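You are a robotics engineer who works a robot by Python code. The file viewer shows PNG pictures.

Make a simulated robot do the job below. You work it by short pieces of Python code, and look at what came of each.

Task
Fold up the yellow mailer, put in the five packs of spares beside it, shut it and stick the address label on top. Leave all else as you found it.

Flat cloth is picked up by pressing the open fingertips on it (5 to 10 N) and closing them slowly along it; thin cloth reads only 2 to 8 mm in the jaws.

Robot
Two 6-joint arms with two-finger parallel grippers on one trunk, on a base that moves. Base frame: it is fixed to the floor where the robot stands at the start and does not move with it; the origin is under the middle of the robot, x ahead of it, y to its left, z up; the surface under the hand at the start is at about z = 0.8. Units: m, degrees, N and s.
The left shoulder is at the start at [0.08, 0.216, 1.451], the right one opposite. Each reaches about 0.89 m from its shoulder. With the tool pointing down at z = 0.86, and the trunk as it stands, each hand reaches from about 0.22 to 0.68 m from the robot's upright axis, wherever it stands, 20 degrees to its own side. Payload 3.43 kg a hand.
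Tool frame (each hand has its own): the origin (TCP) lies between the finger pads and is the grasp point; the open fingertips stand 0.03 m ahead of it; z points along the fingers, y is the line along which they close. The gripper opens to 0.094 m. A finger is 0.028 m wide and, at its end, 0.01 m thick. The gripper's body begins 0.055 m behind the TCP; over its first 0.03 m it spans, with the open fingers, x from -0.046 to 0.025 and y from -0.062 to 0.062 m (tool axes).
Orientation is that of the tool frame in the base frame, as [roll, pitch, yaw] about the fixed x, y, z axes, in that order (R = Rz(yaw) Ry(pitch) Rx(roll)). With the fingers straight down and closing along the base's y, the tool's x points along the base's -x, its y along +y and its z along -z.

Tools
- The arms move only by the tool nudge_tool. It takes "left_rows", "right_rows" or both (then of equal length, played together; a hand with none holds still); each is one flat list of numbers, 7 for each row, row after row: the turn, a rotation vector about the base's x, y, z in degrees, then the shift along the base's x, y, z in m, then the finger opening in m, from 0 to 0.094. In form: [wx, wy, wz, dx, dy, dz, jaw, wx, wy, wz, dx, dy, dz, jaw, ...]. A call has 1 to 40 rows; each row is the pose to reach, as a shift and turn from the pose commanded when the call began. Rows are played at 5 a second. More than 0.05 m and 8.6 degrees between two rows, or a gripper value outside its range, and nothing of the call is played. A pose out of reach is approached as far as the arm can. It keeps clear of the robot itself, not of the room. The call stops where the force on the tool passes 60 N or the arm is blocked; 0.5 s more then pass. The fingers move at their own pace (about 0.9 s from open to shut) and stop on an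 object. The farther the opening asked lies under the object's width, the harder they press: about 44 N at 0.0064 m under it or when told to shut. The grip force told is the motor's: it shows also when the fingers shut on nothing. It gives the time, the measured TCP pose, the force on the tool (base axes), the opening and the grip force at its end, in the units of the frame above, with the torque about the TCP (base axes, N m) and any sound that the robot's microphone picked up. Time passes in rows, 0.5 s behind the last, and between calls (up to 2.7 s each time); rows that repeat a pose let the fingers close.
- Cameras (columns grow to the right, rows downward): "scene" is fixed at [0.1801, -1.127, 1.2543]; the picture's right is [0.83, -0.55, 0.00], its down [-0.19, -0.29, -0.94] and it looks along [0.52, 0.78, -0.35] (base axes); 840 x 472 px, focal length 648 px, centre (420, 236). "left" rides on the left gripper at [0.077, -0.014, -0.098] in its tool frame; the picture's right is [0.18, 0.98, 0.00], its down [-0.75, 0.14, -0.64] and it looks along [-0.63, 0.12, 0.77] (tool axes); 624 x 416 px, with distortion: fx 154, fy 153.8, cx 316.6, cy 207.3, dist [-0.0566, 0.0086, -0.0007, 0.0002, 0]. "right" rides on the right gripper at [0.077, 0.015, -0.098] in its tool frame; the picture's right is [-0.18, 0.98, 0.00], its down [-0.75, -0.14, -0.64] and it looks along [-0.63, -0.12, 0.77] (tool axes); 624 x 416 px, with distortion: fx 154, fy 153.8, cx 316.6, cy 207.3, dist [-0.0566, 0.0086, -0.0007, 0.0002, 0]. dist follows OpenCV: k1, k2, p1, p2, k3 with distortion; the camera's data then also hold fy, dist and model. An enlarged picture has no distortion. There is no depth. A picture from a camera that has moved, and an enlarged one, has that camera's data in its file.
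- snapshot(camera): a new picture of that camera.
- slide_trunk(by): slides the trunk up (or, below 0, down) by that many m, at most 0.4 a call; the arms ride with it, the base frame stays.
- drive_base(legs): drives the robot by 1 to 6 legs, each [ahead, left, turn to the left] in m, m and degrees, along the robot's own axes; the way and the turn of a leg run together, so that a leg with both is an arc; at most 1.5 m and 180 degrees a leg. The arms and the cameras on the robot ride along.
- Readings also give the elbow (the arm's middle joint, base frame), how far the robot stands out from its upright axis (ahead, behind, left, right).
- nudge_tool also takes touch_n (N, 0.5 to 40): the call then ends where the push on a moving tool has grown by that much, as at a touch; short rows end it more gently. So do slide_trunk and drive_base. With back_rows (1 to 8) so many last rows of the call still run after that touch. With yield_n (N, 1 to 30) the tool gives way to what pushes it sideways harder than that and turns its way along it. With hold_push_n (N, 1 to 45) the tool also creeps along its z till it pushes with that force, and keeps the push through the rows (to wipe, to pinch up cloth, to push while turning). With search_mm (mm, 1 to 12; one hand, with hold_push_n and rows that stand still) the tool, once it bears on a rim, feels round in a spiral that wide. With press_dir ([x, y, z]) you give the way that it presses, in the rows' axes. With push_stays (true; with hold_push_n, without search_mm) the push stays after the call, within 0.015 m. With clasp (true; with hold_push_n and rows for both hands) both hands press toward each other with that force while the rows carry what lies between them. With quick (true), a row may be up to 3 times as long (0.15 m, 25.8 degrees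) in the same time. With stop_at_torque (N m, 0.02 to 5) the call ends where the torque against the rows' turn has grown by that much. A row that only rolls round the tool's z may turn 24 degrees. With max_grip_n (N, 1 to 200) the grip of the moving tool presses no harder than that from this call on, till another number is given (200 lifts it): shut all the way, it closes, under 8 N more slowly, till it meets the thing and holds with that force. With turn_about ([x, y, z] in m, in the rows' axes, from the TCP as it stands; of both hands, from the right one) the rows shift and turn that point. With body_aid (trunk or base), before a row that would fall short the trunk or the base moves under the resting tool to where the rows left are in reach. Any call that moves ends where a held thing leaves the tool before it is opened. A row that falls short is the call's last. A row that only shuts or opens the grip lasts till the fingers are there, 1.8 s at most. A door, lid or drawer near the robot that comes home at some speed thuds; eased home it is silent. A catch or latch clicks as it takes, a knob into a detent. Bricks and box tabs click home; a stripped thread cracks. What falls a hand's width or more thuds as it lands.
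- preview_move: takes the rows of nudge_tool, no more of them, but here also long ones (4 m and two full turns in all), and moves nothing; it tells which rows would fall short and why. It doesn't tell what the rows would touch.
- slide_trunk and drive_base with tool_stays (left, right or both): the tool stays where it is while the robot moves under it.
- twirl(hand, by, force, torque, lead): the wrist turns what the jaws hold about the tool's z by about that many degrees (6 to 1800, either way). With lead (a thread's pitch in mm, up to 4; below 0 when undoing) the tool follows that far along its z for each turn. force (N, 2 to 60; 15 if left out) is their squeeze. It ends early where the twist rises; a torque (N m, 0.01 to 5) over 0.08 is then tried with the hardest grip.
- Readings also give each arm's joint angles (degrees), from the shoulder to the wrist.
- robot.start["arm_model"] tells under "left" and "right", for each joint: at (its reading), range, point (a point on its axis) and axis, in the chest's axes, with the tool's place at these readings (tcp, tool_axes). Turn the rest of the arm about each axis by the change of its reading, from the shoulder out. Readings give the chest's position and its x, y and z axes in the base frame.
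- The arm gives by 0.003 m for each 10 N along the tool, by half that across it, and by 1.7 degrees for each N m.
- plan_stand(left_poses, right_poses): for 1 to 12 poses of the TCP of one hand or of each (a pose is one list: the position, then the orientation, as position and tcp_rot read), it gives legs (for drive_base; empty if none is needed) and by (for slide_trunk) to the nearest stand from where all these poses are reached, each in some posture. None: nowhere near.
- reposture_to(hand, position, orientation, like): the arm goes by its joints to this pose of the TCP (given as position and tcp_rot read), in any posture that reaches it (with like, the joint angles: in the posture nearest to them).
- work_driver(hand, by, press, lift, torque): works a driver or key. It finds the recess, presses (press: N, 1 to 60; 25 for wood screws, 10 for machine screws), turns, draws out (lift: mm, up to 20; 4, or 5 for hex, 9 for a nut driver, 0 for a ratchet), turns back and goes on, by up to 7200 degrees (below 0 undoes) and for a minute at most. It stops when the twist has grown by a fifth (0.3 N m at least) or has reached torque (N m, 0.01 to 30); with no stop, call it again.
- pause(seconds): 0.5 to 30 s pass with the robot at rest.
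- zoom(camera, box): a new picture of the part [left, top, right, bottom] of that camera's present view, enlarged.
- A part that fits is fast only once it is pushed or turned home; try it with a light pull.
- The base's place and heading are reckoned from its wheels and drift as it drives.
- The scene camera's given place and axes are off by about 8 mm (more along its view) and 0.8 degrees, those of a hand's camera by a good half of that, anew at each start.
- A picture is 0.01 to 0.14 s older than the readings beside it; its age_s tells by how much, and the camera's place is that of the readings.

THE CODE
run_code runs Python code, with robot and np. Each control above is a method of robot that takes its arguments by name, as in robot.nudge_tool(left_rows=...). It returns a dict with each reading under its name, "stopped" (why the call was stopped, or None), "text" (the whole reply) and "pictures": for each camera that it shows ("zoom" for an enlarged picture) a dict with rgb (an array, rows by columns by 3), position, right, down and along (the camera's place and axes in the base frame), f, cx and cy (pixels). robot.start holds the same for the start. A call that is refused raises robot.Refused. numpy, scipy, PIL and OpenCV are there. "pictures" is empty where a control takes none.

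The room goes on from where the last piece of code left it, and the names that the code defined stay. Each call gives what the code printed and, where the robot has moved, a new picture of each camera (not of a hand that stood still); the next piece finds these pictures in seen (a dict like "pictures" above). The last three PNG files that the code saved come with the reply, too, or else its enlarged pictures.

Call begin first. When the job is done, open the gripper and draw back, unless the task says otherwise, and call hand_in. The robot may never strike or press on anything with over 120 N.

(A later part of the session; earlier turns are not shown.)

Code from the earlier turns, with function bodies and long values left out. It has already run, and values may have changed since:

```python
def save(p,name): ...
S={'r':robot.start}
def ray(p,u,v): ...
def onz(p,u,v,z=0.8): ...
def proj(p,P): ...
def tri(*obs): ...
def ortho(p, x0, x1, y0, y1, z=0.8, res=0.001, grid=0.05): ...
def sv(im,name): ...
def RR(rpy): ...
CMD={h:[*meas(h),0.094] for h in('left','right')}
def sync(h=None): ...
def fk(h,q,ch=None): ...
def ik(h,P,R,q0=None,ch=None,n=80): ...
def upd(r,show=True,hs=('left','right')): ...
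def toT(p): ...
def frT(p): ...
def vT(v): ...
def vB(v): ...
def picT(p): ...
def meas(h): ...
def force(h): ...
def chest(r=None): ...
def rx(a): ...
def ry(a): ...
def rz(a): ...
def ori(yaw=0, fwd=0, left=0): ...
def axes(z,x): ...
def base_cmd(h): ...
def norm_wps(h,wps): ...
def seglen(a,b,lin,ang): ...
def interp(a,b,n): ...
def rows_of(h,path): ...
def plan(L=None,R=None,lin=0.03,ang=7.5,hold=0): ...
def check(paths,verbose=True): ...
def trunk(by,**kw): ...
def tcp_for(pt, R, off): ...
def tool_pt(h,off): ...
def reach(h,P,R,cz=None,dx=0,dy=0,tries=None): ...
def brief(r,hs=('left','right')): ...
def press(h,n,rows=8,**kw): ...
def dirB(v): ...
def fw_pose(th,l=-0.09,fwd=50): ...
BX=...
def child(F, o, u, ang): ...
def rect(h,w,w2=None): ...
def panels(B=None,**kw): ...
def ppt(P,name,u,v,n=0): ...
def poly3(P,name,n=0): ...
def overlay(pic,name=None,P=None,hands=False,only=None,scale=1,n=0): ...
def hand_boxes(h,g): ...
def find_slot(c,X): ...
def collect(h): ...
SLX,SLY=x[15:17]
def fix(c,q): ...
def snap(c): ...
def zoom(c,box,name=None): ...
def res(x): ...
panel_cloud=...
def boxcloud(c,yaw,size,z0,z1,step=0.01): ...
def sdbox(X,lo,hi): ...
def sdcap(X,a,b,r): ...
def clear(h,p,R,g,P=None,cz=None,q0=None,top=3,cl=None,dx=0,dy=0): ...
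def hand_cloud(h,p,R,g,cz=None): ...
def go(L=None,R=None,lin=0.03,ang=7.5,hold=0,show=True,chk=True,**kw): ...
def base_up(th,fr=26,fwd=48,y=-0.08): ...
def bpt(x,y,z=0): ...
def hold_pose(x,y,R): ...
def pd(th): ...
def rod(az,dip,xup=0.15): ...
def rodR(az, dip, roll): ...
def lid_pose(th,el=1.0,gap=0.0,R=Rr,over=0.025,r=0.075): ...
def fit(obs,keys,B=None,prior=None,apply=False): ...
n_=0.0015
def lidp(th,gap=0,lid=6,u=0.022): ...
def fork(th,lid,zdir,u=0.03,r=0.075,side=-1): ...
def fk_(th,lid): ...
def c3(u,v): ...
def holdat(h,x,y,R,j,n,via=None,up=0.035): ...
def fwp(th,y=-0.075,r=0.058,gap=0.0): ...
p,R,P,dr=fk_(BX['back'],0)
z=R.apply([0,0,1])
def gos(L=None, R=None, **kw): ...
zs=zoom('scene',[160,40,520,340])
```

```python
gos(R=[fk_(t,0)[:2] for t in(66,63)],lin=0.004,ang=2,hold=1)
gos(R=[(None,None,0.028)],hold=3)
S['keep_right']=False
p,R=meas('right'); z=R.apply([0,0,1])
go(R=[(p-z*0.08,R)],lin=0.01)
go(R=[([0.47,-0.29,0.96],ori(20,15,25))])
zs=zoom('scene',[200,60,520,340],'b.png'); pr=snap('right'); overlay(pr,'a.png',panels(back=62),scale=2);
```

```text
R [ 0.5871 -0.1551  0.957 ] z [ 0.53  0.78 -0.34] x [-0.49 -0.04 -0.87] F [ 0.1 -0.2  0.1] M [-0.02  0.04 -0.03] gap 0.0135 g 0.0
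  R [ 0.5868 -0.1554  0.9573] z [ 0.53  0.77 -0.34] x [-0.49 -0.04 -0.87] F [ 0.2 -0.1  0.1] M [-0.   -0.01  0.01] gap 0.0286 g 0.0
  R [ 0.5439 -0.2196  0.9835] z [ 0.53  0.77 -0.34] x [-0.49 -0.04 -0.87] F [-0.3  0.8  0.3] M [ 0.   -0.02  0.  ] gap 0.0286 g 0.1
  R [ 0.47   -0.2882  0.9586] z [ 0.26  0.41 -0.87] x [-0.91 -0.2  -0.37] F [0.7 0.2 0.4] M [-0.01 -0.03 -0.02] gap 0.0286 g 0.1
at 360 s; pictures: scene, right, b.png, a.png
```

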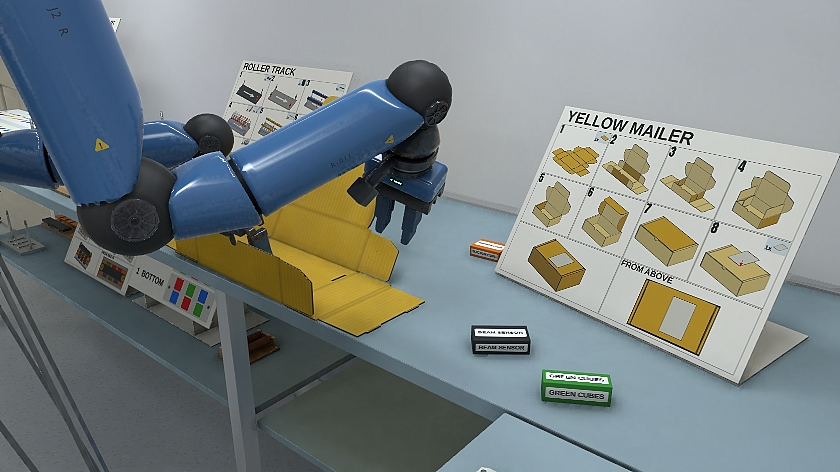

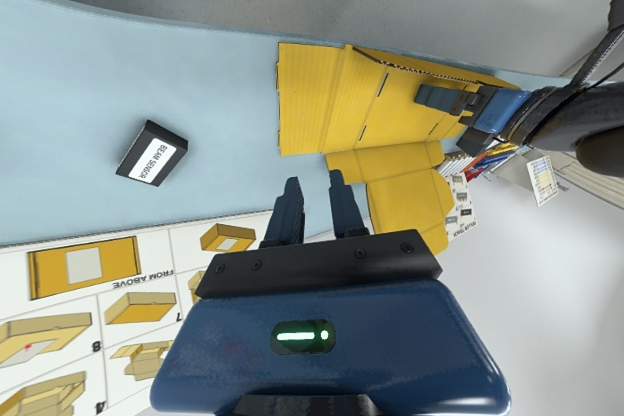

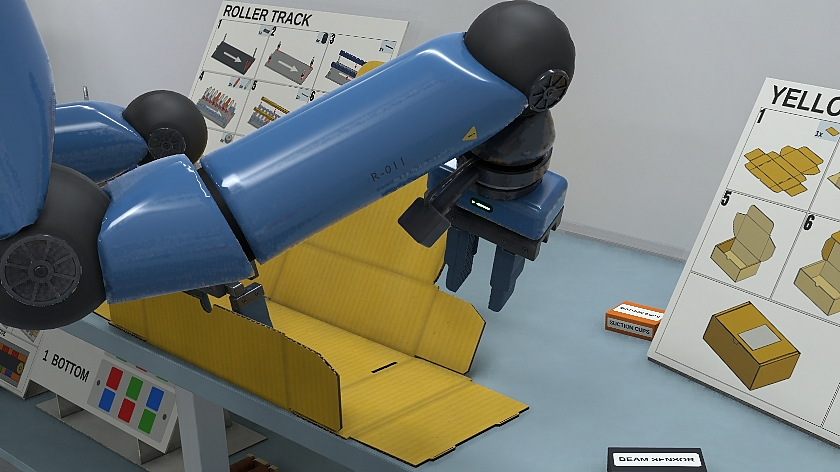

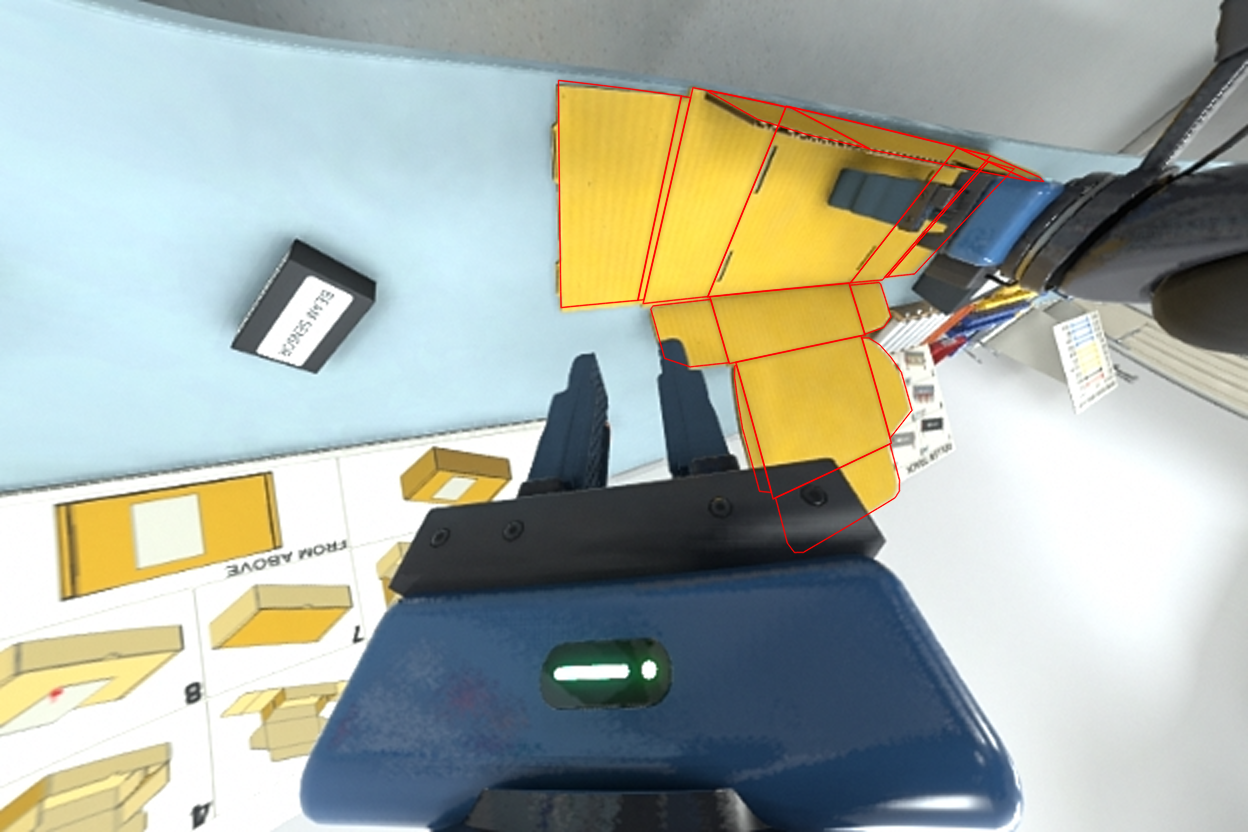

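```python
def c2(u,v): return ((u-0.5)/2,(v-0.5)/2)
D=fit([(pr,'base',(SLX,-SLY,n_),c2(724,267)),(pr,'base',(-SLX,-SLY,n_),c2(765,170)),(pr,'base',(SLX,SLY,n_),c2(865,258)),(pr,'lid',(0.002,-0.1085,n_),c2(735,365)),(zs,'base',(SLX,-SLY,n_),(385,367)),(zs,'eBR',(0.072,0.056,n_),(485,321)),(zs,'eBR',(0.072,0.006,n_),(468,371)),(zs,'iR',(0.073,0.0705,n_),(528,405)),(zs,'iR',(0.073,-0.0705,n_),(415,463))],['back','eBR','cx','cy','yaw'],B=dict(BX,back=62),apply=True)
def earpinch(th,e,gam,side,u=0.036,r=0.036,name='eBR'):
    P=panels(back=th,**{name:e}); F=P[name][0]; U=F[:3,0]; sg=1 if P[name][1][:,1].max()>0.01 else -1; Rr_=F[:3,1]*sg
    z=-U*np.cos(np.radians(gam))-Rr_*np.sin(np.radians(gam)); x=side*(Rr_-z*(Rr_@z)); R=axes(z,x)
    return tcp_for(ppt(P,name,u,sg*r),R,[0,0,0.03]),R,P
for cz in(1.41,1.36):
 for e,gam in((0,35),(12,35),(12,42),(20,35)):
  for side in(1,):
    for th,g in((BX['back'],0.025),(132,0.004)):
        p,R,P=earpinch(th,e,gam,side); print(cz,e,gam,side,round(th),clear('right',p,R,g,P,top=6,cz=cz,q0=[10,30,0,40,60,-80,120]))
```

```text
{'back': 60.7, 'eBR': -0.5, 'cx': 0.4762, 'cy': -0.0014, 'yaw': -1.1} err mm [1.2 1.1 2.7 0.  0.3 1.7 1.2 1.8 1.5]
1.41 0 35 1 61 (np.float64(0.0455), [14, 43, 0, 16, 47, -96, 82], {'f': (11, 'eBR'), 'F': (11, 'eBR'), 'body': (18, 'table'), 'bbox': (29, 'table'), 'house': (36, 'table'), 'cam': (44, 'dR')})
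1.41 0 35 1 132 (np.float64(0.0), [20, 8, 0, 65, 67, -78, 29], {'F': (0, 'eBR'), 'f': (0, 'eBR'), 'body': (2, 'iR'), 'house': (16, 'iR'), 'bbox': (17, 'iR'), 'wr': (41, 'table')})
1.41 12 35 1 61 (np.float64(0.0017), [14, 44, 0, 12, 49, -87, 87], {'f': (11, 'eBR'), 'F': (11, 'eBR'), 'cam': (32, 'dR'), 'body': (32, 'table'), 'bbox': (45, 'iR'), 'house': (53, 'table')})
1.41 12 35 1 132 (np.float64(0.0), [21, 4, 0, 63, 77, -72, 28], {'body': (-15, 'table'), 'house': (-2, 'table'), 'bbox': (-2, 'table'), 'F': (0, 'eBR'), 'f': (0, 'eBR'), 'wr': (15, 'table')})
1.41 12 42 1 61 (np.float64(0.0001), [12, 43, 0, 19, 43, -89, 93], {'f': (11, 'eBR'), 'F': (11, 'eBR'), 'cam': (23, 'dR'), 'body': (40, 'dR'), 'brk': (46, 'dR'), 'house': (51, 'dR')})
1.41 12 42 1 132 (np.float64(0.0), [19, 0, 0, 72, 72, -65, 35], {'body': (-6, 'table'), 'f': (0, 'eBR'), 'F': (0, 'eBR'), 'house': (6, 'iR'), 'bbox': (8, 'iR'), 'cam': (23, 'dR')})
1.41 20 35 1 61 (np.float64(0.0), [14, 28, 0, 46, 48, -92, 105], {'f': (11, 'eBR'), 'F': (11, 'eBR'), 'cam': (23, 'dR'), 'body': (42, 'table'), 'bbox': (53, 'iR'), 'brk': (57, 'dR')})
1.41 20 35 1 132 (np.float64(0.0), [21, 2, 0, 61, 85, -68, 27], {'body': (-18, 'table'), 'bbox': (-16, 'table'), 'house': (-15, 'table'), 'wr': (0, 'table'), 'F': (0, 'eBR'), 'f': (0, 'eBR')})
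1.36 0 35 1 61 (np.float64(0.0177), [14, 45, 0, 19, 48, -101, 86], {'f': (11, 'eBR'), 'F': (11, 'eBR'), 'body': (18, 'table'), 'bbox': (29, 'table'), 'house': (36, 'table'), 'cam': (44, 'dR')})
1.36 0 35 1 132 (np.float64(0.0001), [20, 5, 0, 78, 65, -82, 39], {'F': (0, 'eBR'), 'f': (0, 'eBR'), 'body': (2, 'iR'), 'house': (16, 'iR'), 'bbox': (17, 'iR'), 'wr': (41, 'table')})
1.36 12 35 1 61 (np.float64(0.0), [14, 32, 0, 46, 50, -101, 103], {'f': (11, 'eBR'), 'F': (11, 'eBR'), 'cam': (32, 'dR'), 'body': (32, 'table'), 'bbox': (45, 'iR'), 'house': (53, 'table')})
1.36 12 35 1 132 (np.float64(0.0), [21, 1, 0, 77, 74, -75, 39], {'body': (-15, 'table'), 'house': (-2, 'table'), 'bbox': (-2, 'table'), 'F': (0, 'eBR'), 'f': (0, 'eBR'), 'wr': (15, 'table')})
1.36 12 42 1 61 (np.float64(0.0), [12, 34, 0, 47, 44, -102, 105], {'f': (11, 'eBR'), 'F': (11, 'eBR'), 'cam': (23, 'dR'), 'body': (40, 'dR'), 'brk': (46, 'dR'), 'house': (51, 'dR')})
1.36 12 42 1 132 (np.float64(0.0), [19, -3, 0, 85, 68, -69, 45], {'body': (-6, 'table'), 'f': (0, 'eBR'), 'F': (0, 'eBR'), 'house': (6, 'iR'), 'bbox': (8, 'iR'), 'cam': (23, 'dR')})
1.36 20 35 1 61 (np.float64(0.0), [14, 25, 0, 61, 49, -99, 114], {'f': (11, 'eBR'), 'F': (11, 'eBR'), 'cam': (23, 'dR'), 'body': (42, 'table'), 'bbox': (53, 'iR'), 'brk': (57, 'dR')})
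1.36 20 35 1 132 (np.float64(0.0), [21, -2, 0, 76, 81, -70, 38], {'body': (-18, 'table'), 'bbox': (-16, 'table'), 'house': (-15, 'table'), 'wr': (0, 'table'), 'F': (0, 'eBR'), 'f': (0, 'eBR')})
at 360 s; pictures: none, as the robot has not moved
```

```python
def ep(th,gam=44):
    return earpinch(th,np.interp(th,[60,90,135],[14,2,-13]),gam,1,u=0.04,r=0.038)
for th,g in((BX['back'],0.028),(75,0.004),(90,0.004),(110,0.004),(132,0.004),(140,0.004)):
    p,R,P=ep(th); print(round(th),clear('right',p,R,g,P,top=7,q0=[10,30,0,40,60,-80,120]))
p,R,P=ep(BX['back']); z=R.apply([0,0,1])
for d in(0,0.02,0.04,0.06): print(clear('right',p-z*d,R,0.028,top=4,q0=[10,30,0,40,60,-80,120]))
check(plan(R=[(p-z*0.06+[-0.04,-0.03,0.03],R),(p-z*0.06,R),(p,R)]))
```

```text
61 (np.float64(0.0001), [12, 38, 0, 32, 41, -93, 99], {'f': (12, 'eBR'), 'F': (12, 'eBR'), 'cam': (20, 'dR'), 'body': (39, 'dR'), 'brk': (43, 'dR'), 'house': (50, 'dR'), 'bbox': (67, 'table')})
75 (np.float64(0.0), [13, 28, 0, 49, 43, -94, 89], {'F': (0, 'eBR'), 'f': (0, 'eBR'), 'cam': (25, 'dR'), 'body': (42, 'dR'), 'brk': (49, 'dR'), 'house': (54, 'dR'), 'bbox': (64, 'table')})
90 (np.float64(0.0), [14, 22, 0, 60, 45, -92, 77], {'F': (0, 'eBR'), 'f': (0, 'eBR'), 'cam': (29, 'dR'), 'body': (45, 'dR'), 'brk': (55, 'dR'), 'house': (58, 'dR'), 'bbox': (63, 'iR')})
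110 (np.float64(0.0), [15, 13, 0, 71, 48, -86, 59], {'F': (0, 'eBR'), 'f': (0, 'eBR'), 'cam': (34, 'dR'), 'body': (45, 'iR'), 'bbox': (57, 'iR'), 'brk': (61, 'dR'), 'house': (63, 'dR')})
132 (np.float64(0.0), [16, 6, 0, 78, 52, -77, 36], {'f': (0, 'eBR'), 'F': (0, 'eBR'), 'body': (32, 'iR'), 'cam': (39, 'dR'), 'house': (52, 'iR'), 'bbox': (56, 'iR'), 'brk': (69, 'dR')})
140 (np.float64(0.0), [17, 3, 0, 79, 56, -73, 27], {'f': (0, 'eBR'), 'F': (0, 'eBR'), 'body': (26, 'iR'), 'cam': (40, 'dR'), 'house': (43, 'iR'), 'bbox': (53, 'iR'), 'brk': (70, 'dR')})
(np.float64(0.0001), [12, 38, 0, 32, 41, -93, 99], {'F': (-5, 'eBR'), 'f': (-2, 'eBR'), 'cam': (20, 'dR'), 'body': (39, 'dR')})
(np.float64(0.0001), [13, 38, 0, 34, 40, -96, 100], {'f': (-5, 'eBR'), 'F': (10, 'eBR'), 'cam': (30, 'dR'), 'body': (47, 'dR')})
(np.float64(0.0001), [14, 38, 0, 36, 40, -99, 100], {'f': (5, 'eBR'), 'F': (30, 'eBR'), 'cam': (45, 'dR'), 'body': (61, 'dR')})
(np.float64(0.0001), [16, 39, 0, 38, 40, -101, 101], {'f': (25, 'eBR'), 'F': (48, 'dR'), 'cam': (63, 'dR'), 'body': (75, 'dR')})
  IK right worst 0.0164 row 12 / 24 [  18.   23.    0.   78.   29. -115.   60.] maxstep 13
at 360 s; pictures: none, as the robot has not moved
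```

```python
def pathclear(h,wps,P=None,skip=(),extra=None,lin=0.015,ang=7.5):
    path=plan(**{('L' if h=='left' else 'R'):wps},lin=lin,ang=ang)[h]; cl=panel_cloud(P or panels())
    for k in skip: cl.pop(k,None)
    if extra: cl.update(extra)
    q=S['r'][h+'_joint angles']; worst={}; ew=0
    for i,(p,R,j) in enumerate(path):
        e,q,d=clear(h,p,R,j,cl=cl,q0=q,top=4); ew=max(ew,e)
        for k,v in d.items():
            if k not in worst or v[0]<worst[k][0]: worst[k]=(v[0],v[1],i)
    out=dict(sorted(worst.items(),key=lambda kv:kv[1][0])[:5]); print('  path',len(path),'ikerr',ew,out); return min(v[0] for v in out.values())
nb=panels()['eBR'][0][:3,2]; pa=p-nb*0.008
W=[([0.53,-0.28,0.92],ori(60,10,35),0.034),(pa-z*0.06,R),(pa,R)]
if pathclear('right',W)>1:
    go(R=W[:2]); go(R=W[2:],lin=0.008,hold=1)
    overlay(snap('right'),'a.png',scale=1.5)
```

```text
path 34 ikerr 0.4795 {'f': (6, 'eBR', 31), 'F': (6, 'eBR', 33), 'cam': (26, 'dR', 33), 'body': (37, 'dR', 33), 'house': (95, 'dR', 26)}
  IK right worst 0.4673 row 29 / 30 [  15.   42.    0.   32.   40.  -99. -172.] maxstep 8
Traceback (most recent call last):
  File "code70", line 15, in <module>
    go(R=W[:2]); go(R=W[2:],lin=0.008,hold=1)
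    ~~^^^^^^^^^
  File "code33", line 5, in go
    if chk and not check(paths,False): raise RuntimeError('ik check failed')
                                       ^^^^^^^^^^^^^^^^^^^^^^^^^^^^^^^^^^^^^
RuntimeError: ik check failed
at 360 s; pictures: none, as the robot has not moved
```

```python
W=[([0.53,-0.28,0.93],ori(-45,10,35),0.034),(pa-z*0.06,R),(pa,R)]
if pathclear('right',W)>1:
    go(R=W[:2]); go(R=W[2:],lin=0.008,hold=1)
    overlay(snap('right'),'a.png',scale=1.5)
```

```text
path 25 ikerr 0.0002 {'f': (6, 'eBR', 22), 'F': (6, 'eBR', 24), 'cam': (26, 'dR', 24), 'body': (37, 'dR', 24), 'house': (127, 'dR', 11)}
  R [ 0.5836 -0.2233  0.8994] z [-0.17  0.71 -0.69] x [0.51 0.66 0.55] F [-0.1  0.4  0.6] M [-0.01  0.01 -0.03] gap 0.0343 g 0.0
  R [ 0.5728 -0.1794  0.8555] z [-0.18  0.7  -0.69] x [0.51 0.66 0.54] F [ 0.5 -0.  -0.4] M [ 0.02 -0.01 -0.02] gap 0.0343 g 0.1
at 367 s; pictures: scene, right, a.png
```

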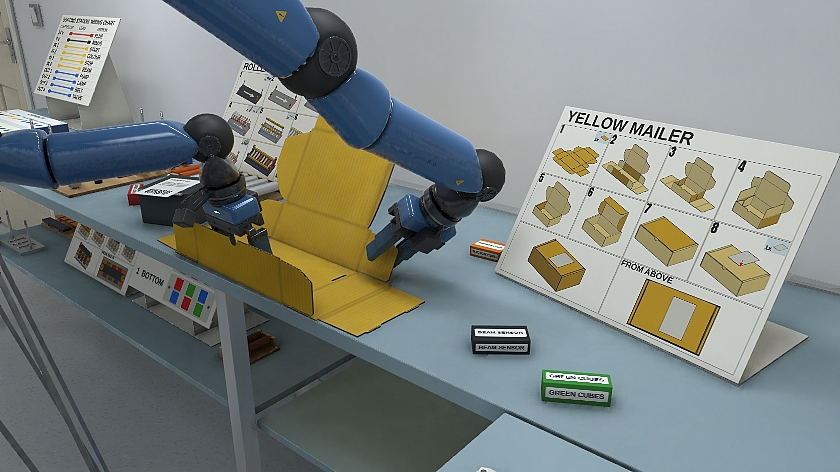

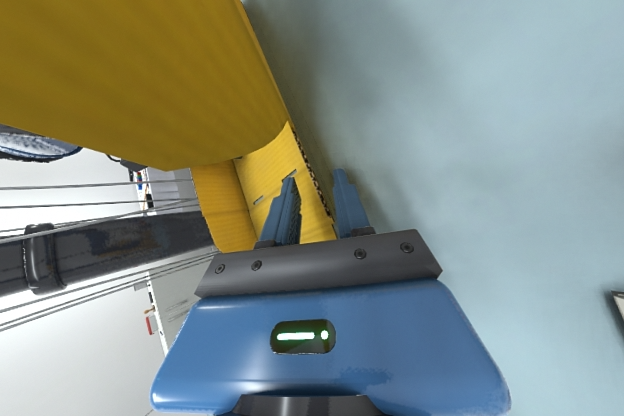

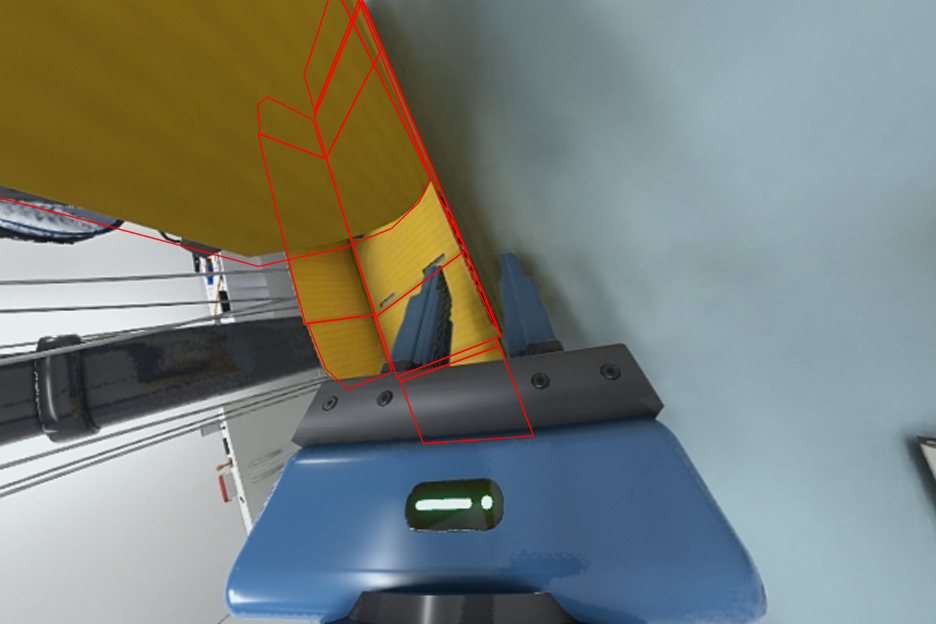

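```python
go(R=[(p,R,0.016)],lin=0.004,hold=1,show=False)
go(R=[(p,R,0.0)],hold=5,max_grip_n=35)
pl=meas('left')[0]
go(L=[(pl+[0,0,0.005],None),(pl+[0,0,0.10],None),([0.42,0.20,0.98],ori(-30,20,-15),0.0),([0.40,0.30,0.99],ori(-60,20,-20))],lin=0.02)
brief(S['r'])
print(clear('left',*meas('left'),0,panels(back=135),top=3))
overlay(snap('left'),'a.png',scale=1.5);
```

```text
R [ 0.5644 -0.1791  0.8606] z [-0.17  0.71 -0.69] x [0.51 0.66 0.55] F [1.9 2.4 3. ] M [ 0.04 -0.03  0.04] gap 0.0063 g 39.8
  L [0.3984 0.3032 0.9851] z [ 0.35 -0.32 -0.88] x [-0.47  0.76 -0.46] F [-0.2  0.1 -0.7] M [0.   0.   0.04] gap 0.0 g 24.4
  L [0.3984 0.3032 0.9851] z [ 0.35 -0.32 -0.88] x [-0.47  0.76 -0.46] F [-0.2  0.1 -0.7] M [0.   0.   0.04] gap 0.0 g 24.4
  R [ 0.567  -0.1792  0.8587] z [-0.17  0.71 -0.69] x [0.51 0.66 0.55] F [ 0.5 -0.4  0. ] M [0.12 0.02 0.02] gap 0.0062 g 39.7
(np.float64(0.0), [32, -6, 0, 125, 29, -108, -76], {'f': (72, 'disp'), 'F': (93, 'disp'), 'body': (141, 'disp')})
at 374 s; pictures: scene, right, left, a.png
```

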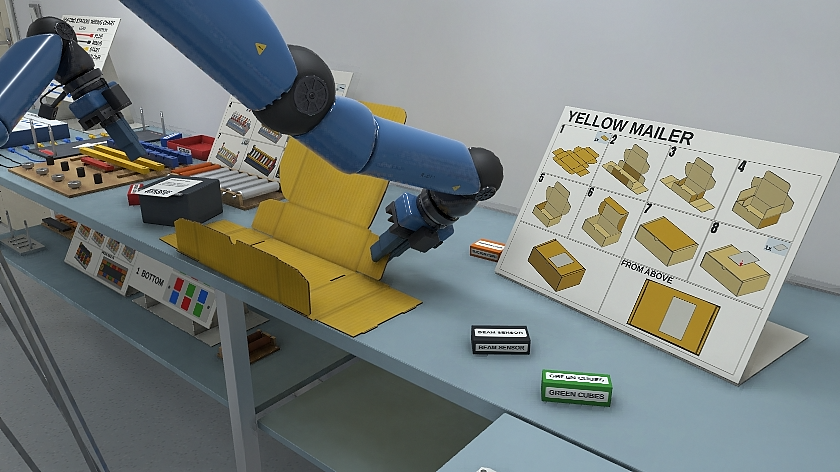

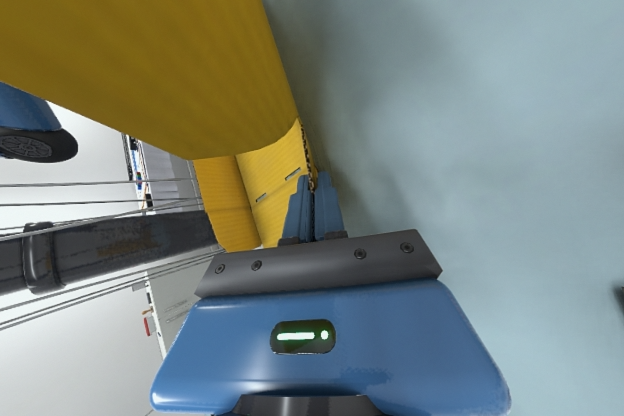

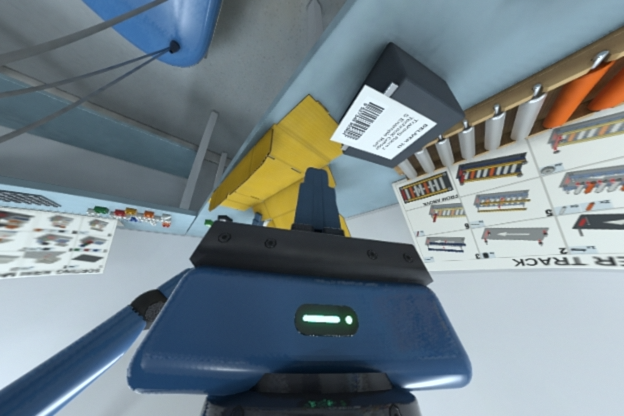

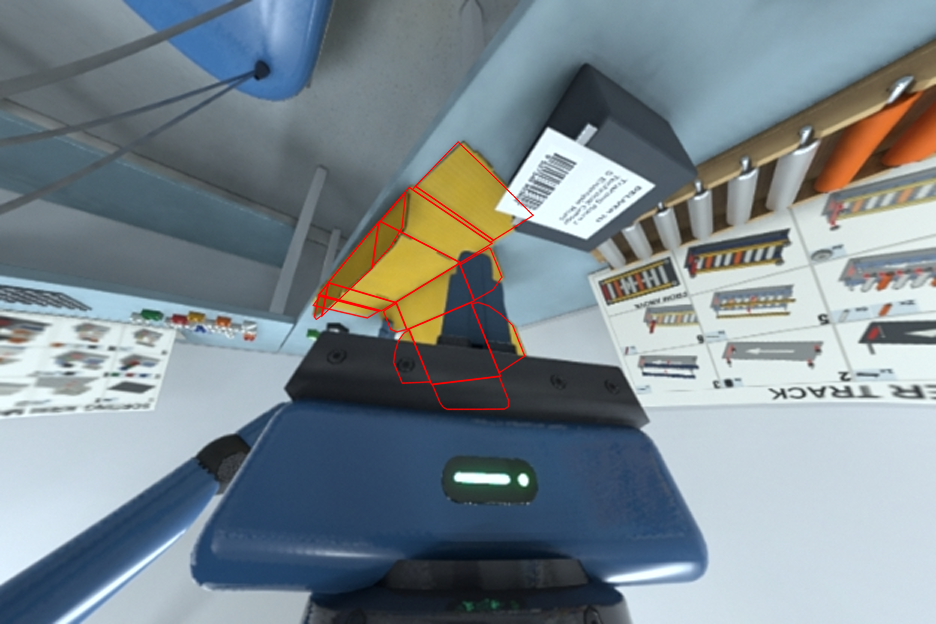

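```python
S['keep_right']=True
dv=np.array([0.012,-0.035,0])
go(R=[(CMD['right'][0]+dv,None)],lin=0.004,hold=2)
BX['c']=BX['c']+dv
go(R=[ep(t)[:2] for t in(65,70,80,90)],lin=0.005,ang=2.5,hold=3)
zs=zoom('scene',[160,60,480,350]); overlay(zs,'b.png',ep(90)[2],scale=1.5); overlay(snap('left'),'a.png',ep(90)[2],scale=1.5);
```

```text
IK right worst 0.0035 row 11 / 12 [ 15.  50.   0.   9.  39. -86.  89.] maxstep 7
Traceback (most recent call last):
  File "code73", line 4, in <module>
    go(R=[(CMD['right'][0]+dv,None)],lin=0.004,hold=2)
    ~~^^^^^^^^^^^^^^^^^^^^^^^^^^^^^^^^^^^^^^^^^^^^^^^^
  File "code33", line 5, in go
    if chk and not check(paths,False): raise RuntimeError('ik check failed')
                                       ^^^^^^^^^^^^^^^^^^^^^^^^^^^^^^^^^^^^^
RuntimeError: ik check failed
at 374 s; pictures: none, as the robot has not moved
```

```python
go(R=[ep(t)[:2] for t in(65,70)],lin=0.005,ang=2.5,hold=1)
dv=np.array([0.005,-0.03,0])
go(R=[(CMD['right'][0]+dv,None)],lin=0.004,hold=2)
BX['c']=BX['c']+dv
go(R=[ep(t)[:2] for t in(75,80,90)],lin=0.005,ang=2.5,hold=3)
zs=zoom('scene',[160,60,480,350]); overlay(zs,'b.png',ep(90)[2],scale=1.5); overlay(snap('left'),'a.png',ep(90)[2],scale=1.5);
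```

```text
R [ 0.558  -0.1804  0.8614] z [-0.11  0.71 -0.69] x [0.37 0.68 0.64] F [ 0.4 -0.3 -0.2] M [0.04 0.06 0.  ] gap 0.0062 g 39.6
  R [ 0.5622 -0.2101  0.8624] z [-0.11  0.71 -0.69] x [0.37 0.67 0.64] F [-0.2  0.2  0. ] M [ 0.12  0.09 -0.01] gap 0.0062 g 39.9
  R [ 0.5511 -0.2105  0.862 ] z [ 0.03  0.72 -0.69] x [0.04 0.69 0.72] F [0.5 0.2 0. ] M [ 0.    0.12 -0.02] gap 0.0062 g 40.0
at 381 s; pictures: scene, right, b.png, a.png
```

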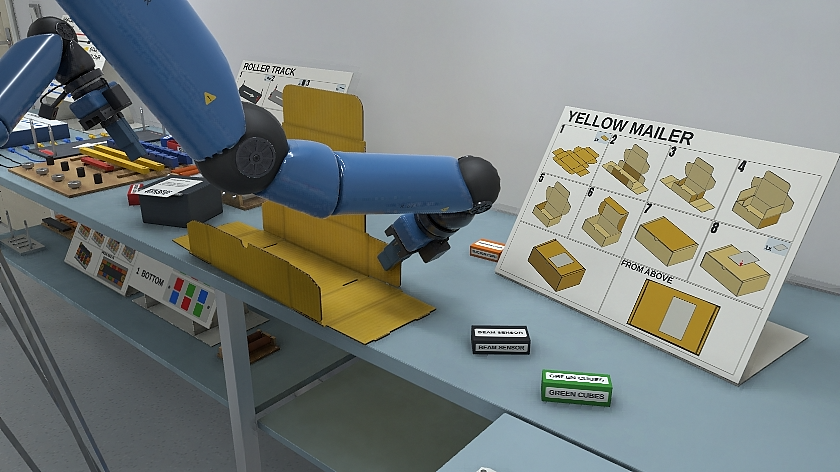

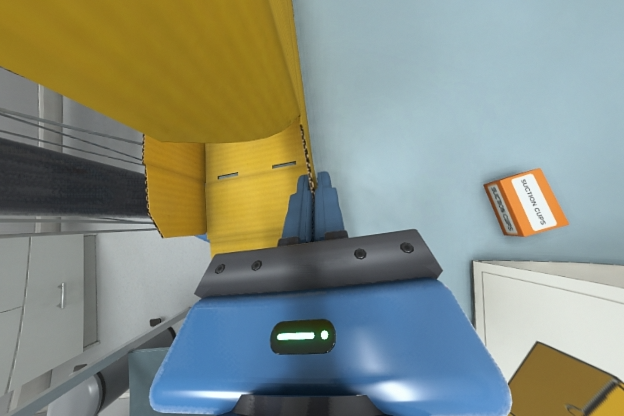

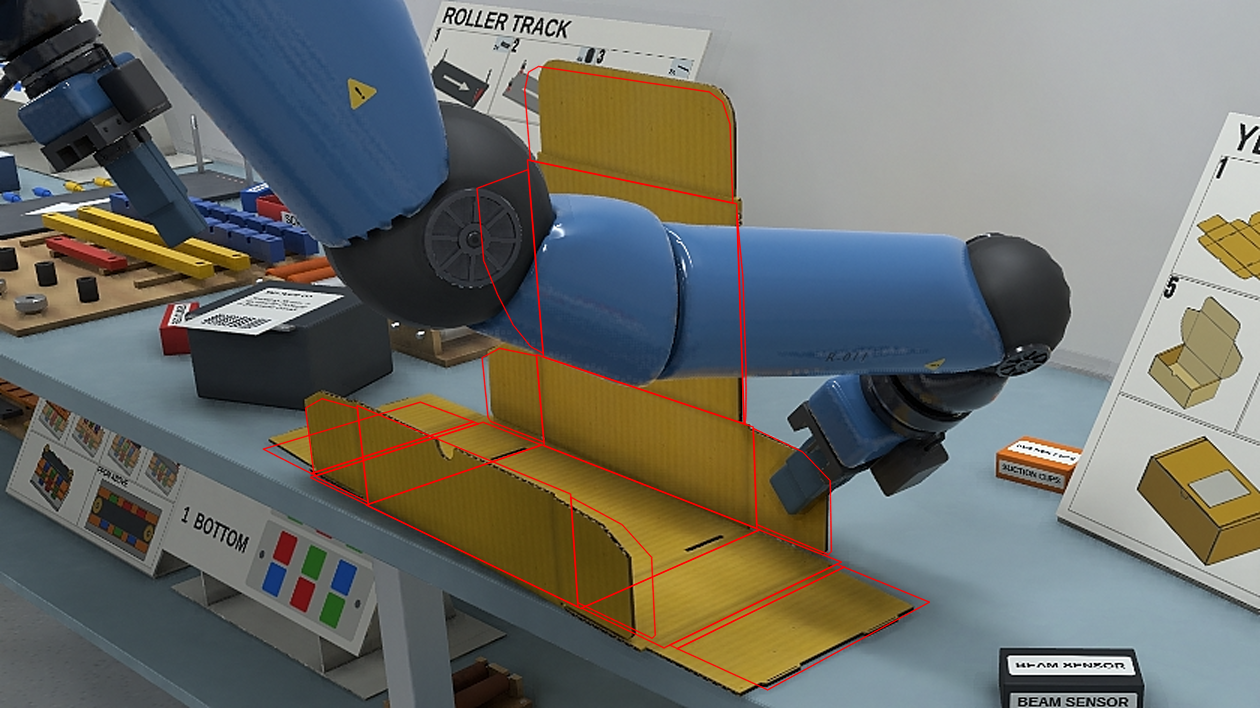

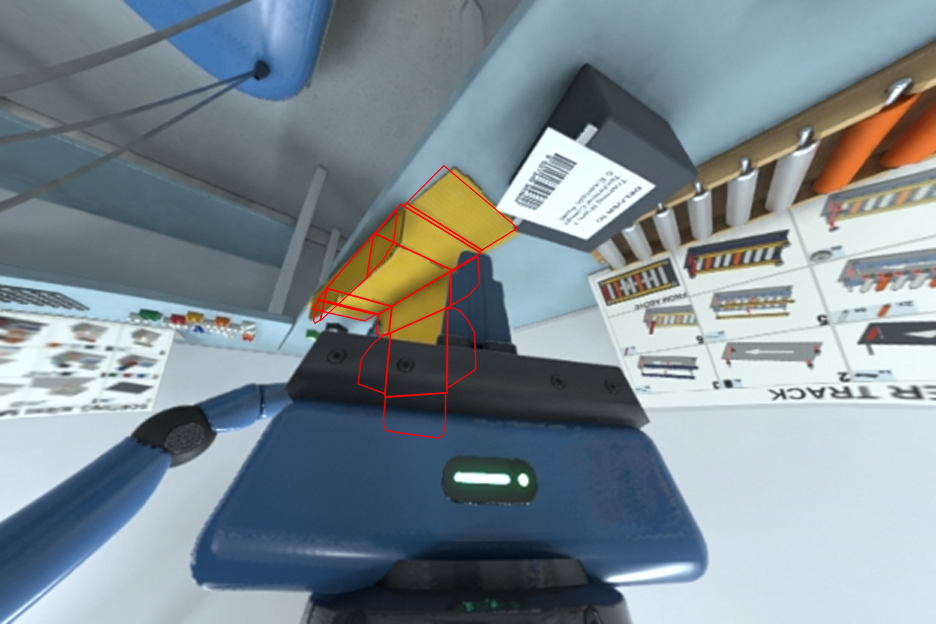

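```python
go(R=[ep(t)[:2] for t in(100,110,120,126,132)],lin=0.005,ang=2.5,hold=5)
zs=zoom('scene',[120,60,480,350]); overlay(zs,'a.png',ep(132)[2],scale=1.3)
go(R=[ep(t)[:2] for t in(120,110,100,91)],lin=0.005,ang=2.5,hold=6)
zs=zoom('scene',[160,60,480,350]); overlay(zs,'b.png',ep(91)[2],scale=1.5); pr=snap('right'); overlay(pr,'c.png',ep(91)[2],scale=1.5);
```

```text
R [ 0.5217 -0.2096  0.8565] z [ 0.36  0.7  -0.61] x [-0.58  0.69  0.44] F [-2.6  1.4  2.9] M [0.21 0.17 0.03] gap 0.0062 g 39.4
  R [ 0.552  -0.2113  0.8616] z [ 0.05  0.72 -0.7 ] x [0.02 0.7  0.72] F [0.1 0.5 0. ] M [-0.06  0.05 -0.06] gap 0.0063 g 39.3
at 392 s; pictures: scene, a.png, b.png, c.png
```

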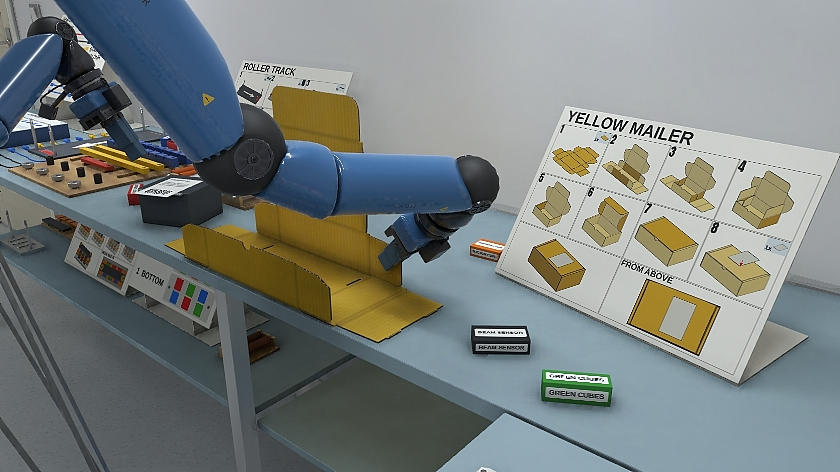

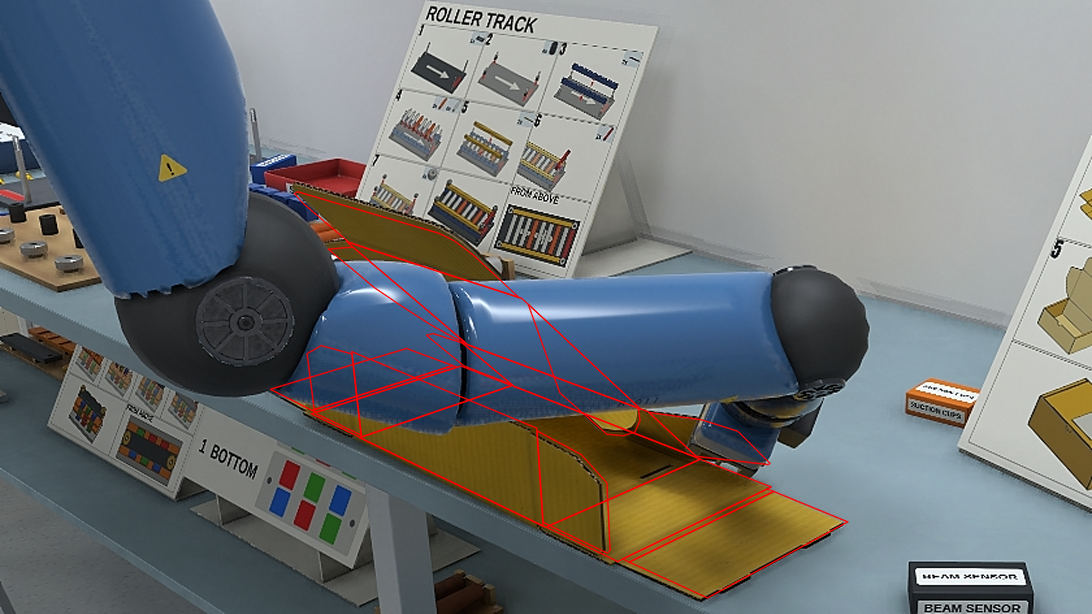

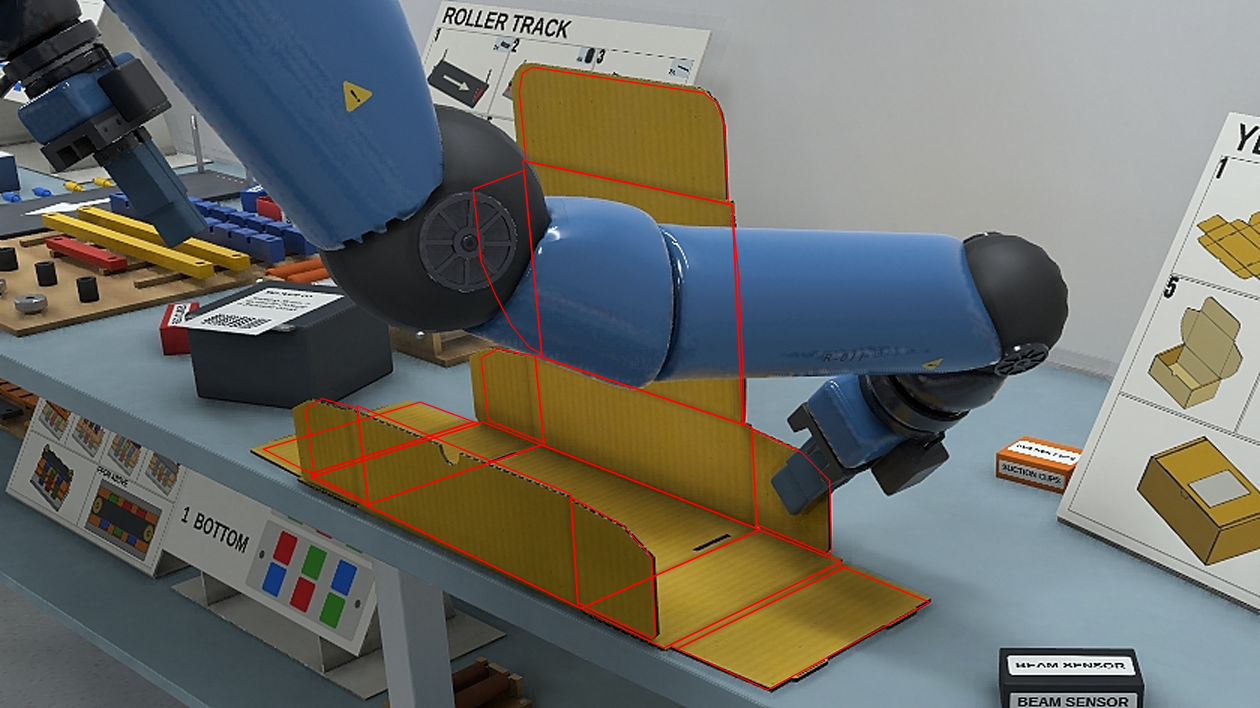

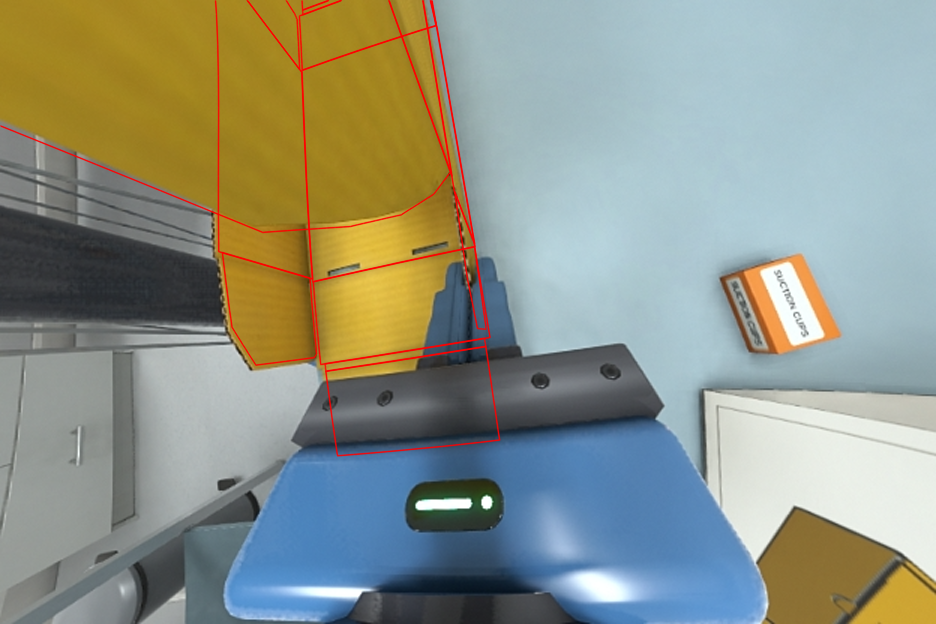

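```python
go(R=[(None,None,0.02)],hold=5,max_grip_n=200)
zs=zoom('scene',[160,60,480,350]); overlay(zs,'b.png',ep(91)[2],scale=1.5); pr=snap('right'); overlay(pr,'c.png',ep(91)[2],scale=1.5);
```

```text
R [ 0.5518 -0.2116  0.8604] z [ 0.05  0.72 -0.69] x [0.02 0.69 0.72] F [-0.4  0.2 -0.2] M [ 0.02 -0.02  0.01] gap 0.0206 g 0.0
at 393 s; pictures: scene, right, b.png, c.png
```

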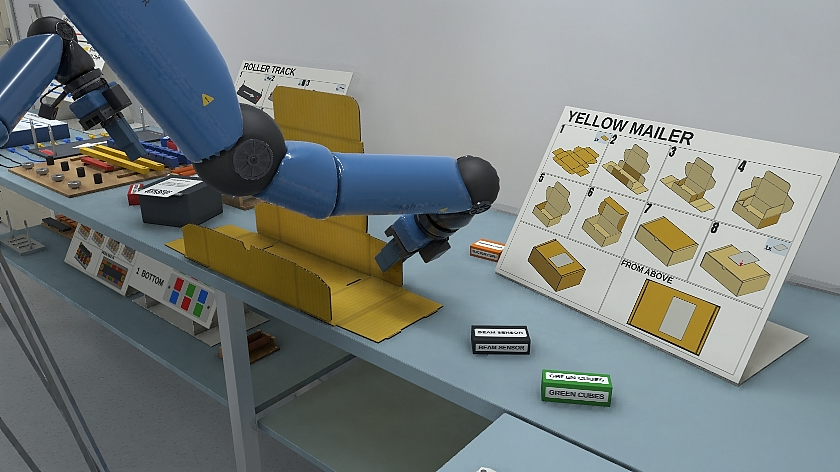

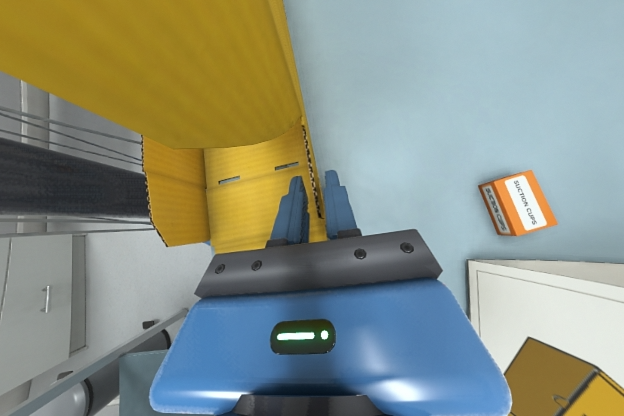

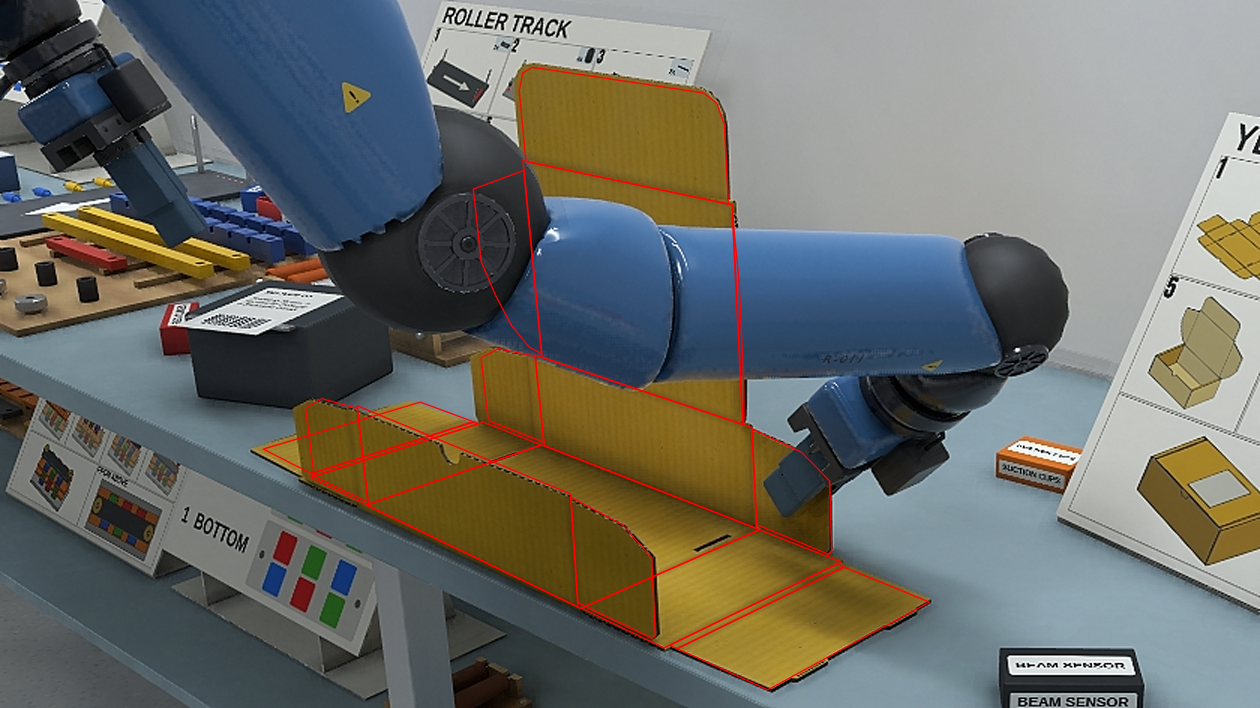

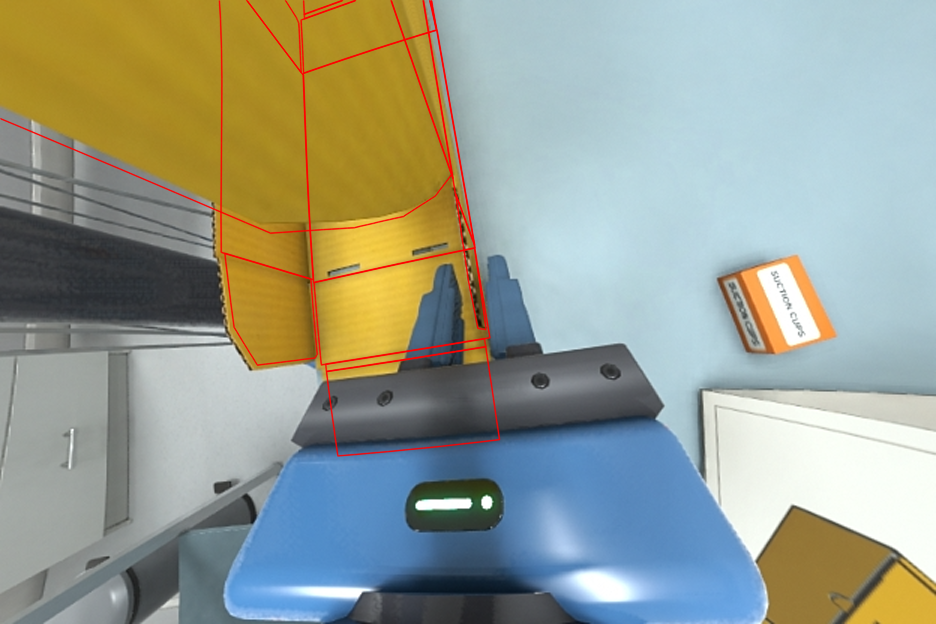

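```python
S['keep_right']=False
BX.update(back=90,eBR=0,lid=0)
p,R=meas('right'); z=R.apply([0,0,1])
go(R=[(p-z*0.06,R)],lin=0.01)
go(R=[([0.53,-0.31,0.94],ori(-45,10,30),0.0),([0.46,-0.29,0.97],ori(30,15,20))])
go(L=[([0.42,0.16,1.0],ori(-15,28,-10))])
zs=zoom('scene',[160,60,480,350],'b.png'); pr=snap('right'); overlay(pr,'c.png',scale=2); pl=snap('left'); overlay(pl,'a.png',scale=2);
```

```text
R [ 0.547  -0.2544  0.9019] z [ 0.05  0.72 -0.69] x [0.02 0.69 0.72] F [-0.2  0.2  0.7] M [-0.01 -0.01 -0.02] gap 0.0206 g 0.1
  R [ 0.4602 -0.2913  0.9718] z [ 0.27  0.32 -0.91] x [-0.84 -0.39 -0.38] F [-0.1 -0.3  0.5] M [ 0.01 -0.01  0.01] gap 0.0001 g 31.2
  L [0.4203 0.1606 1.0025] z [ 0.47 -0.15 -0.87] x [-0.85  0.18 -0.49] F [0.1 0.5 0.2] M [0.02 0.02 0.01] gap 0.0 g 25.4
at 401 s; pictures: scene, right, left, b.png, c.png, a.png
```

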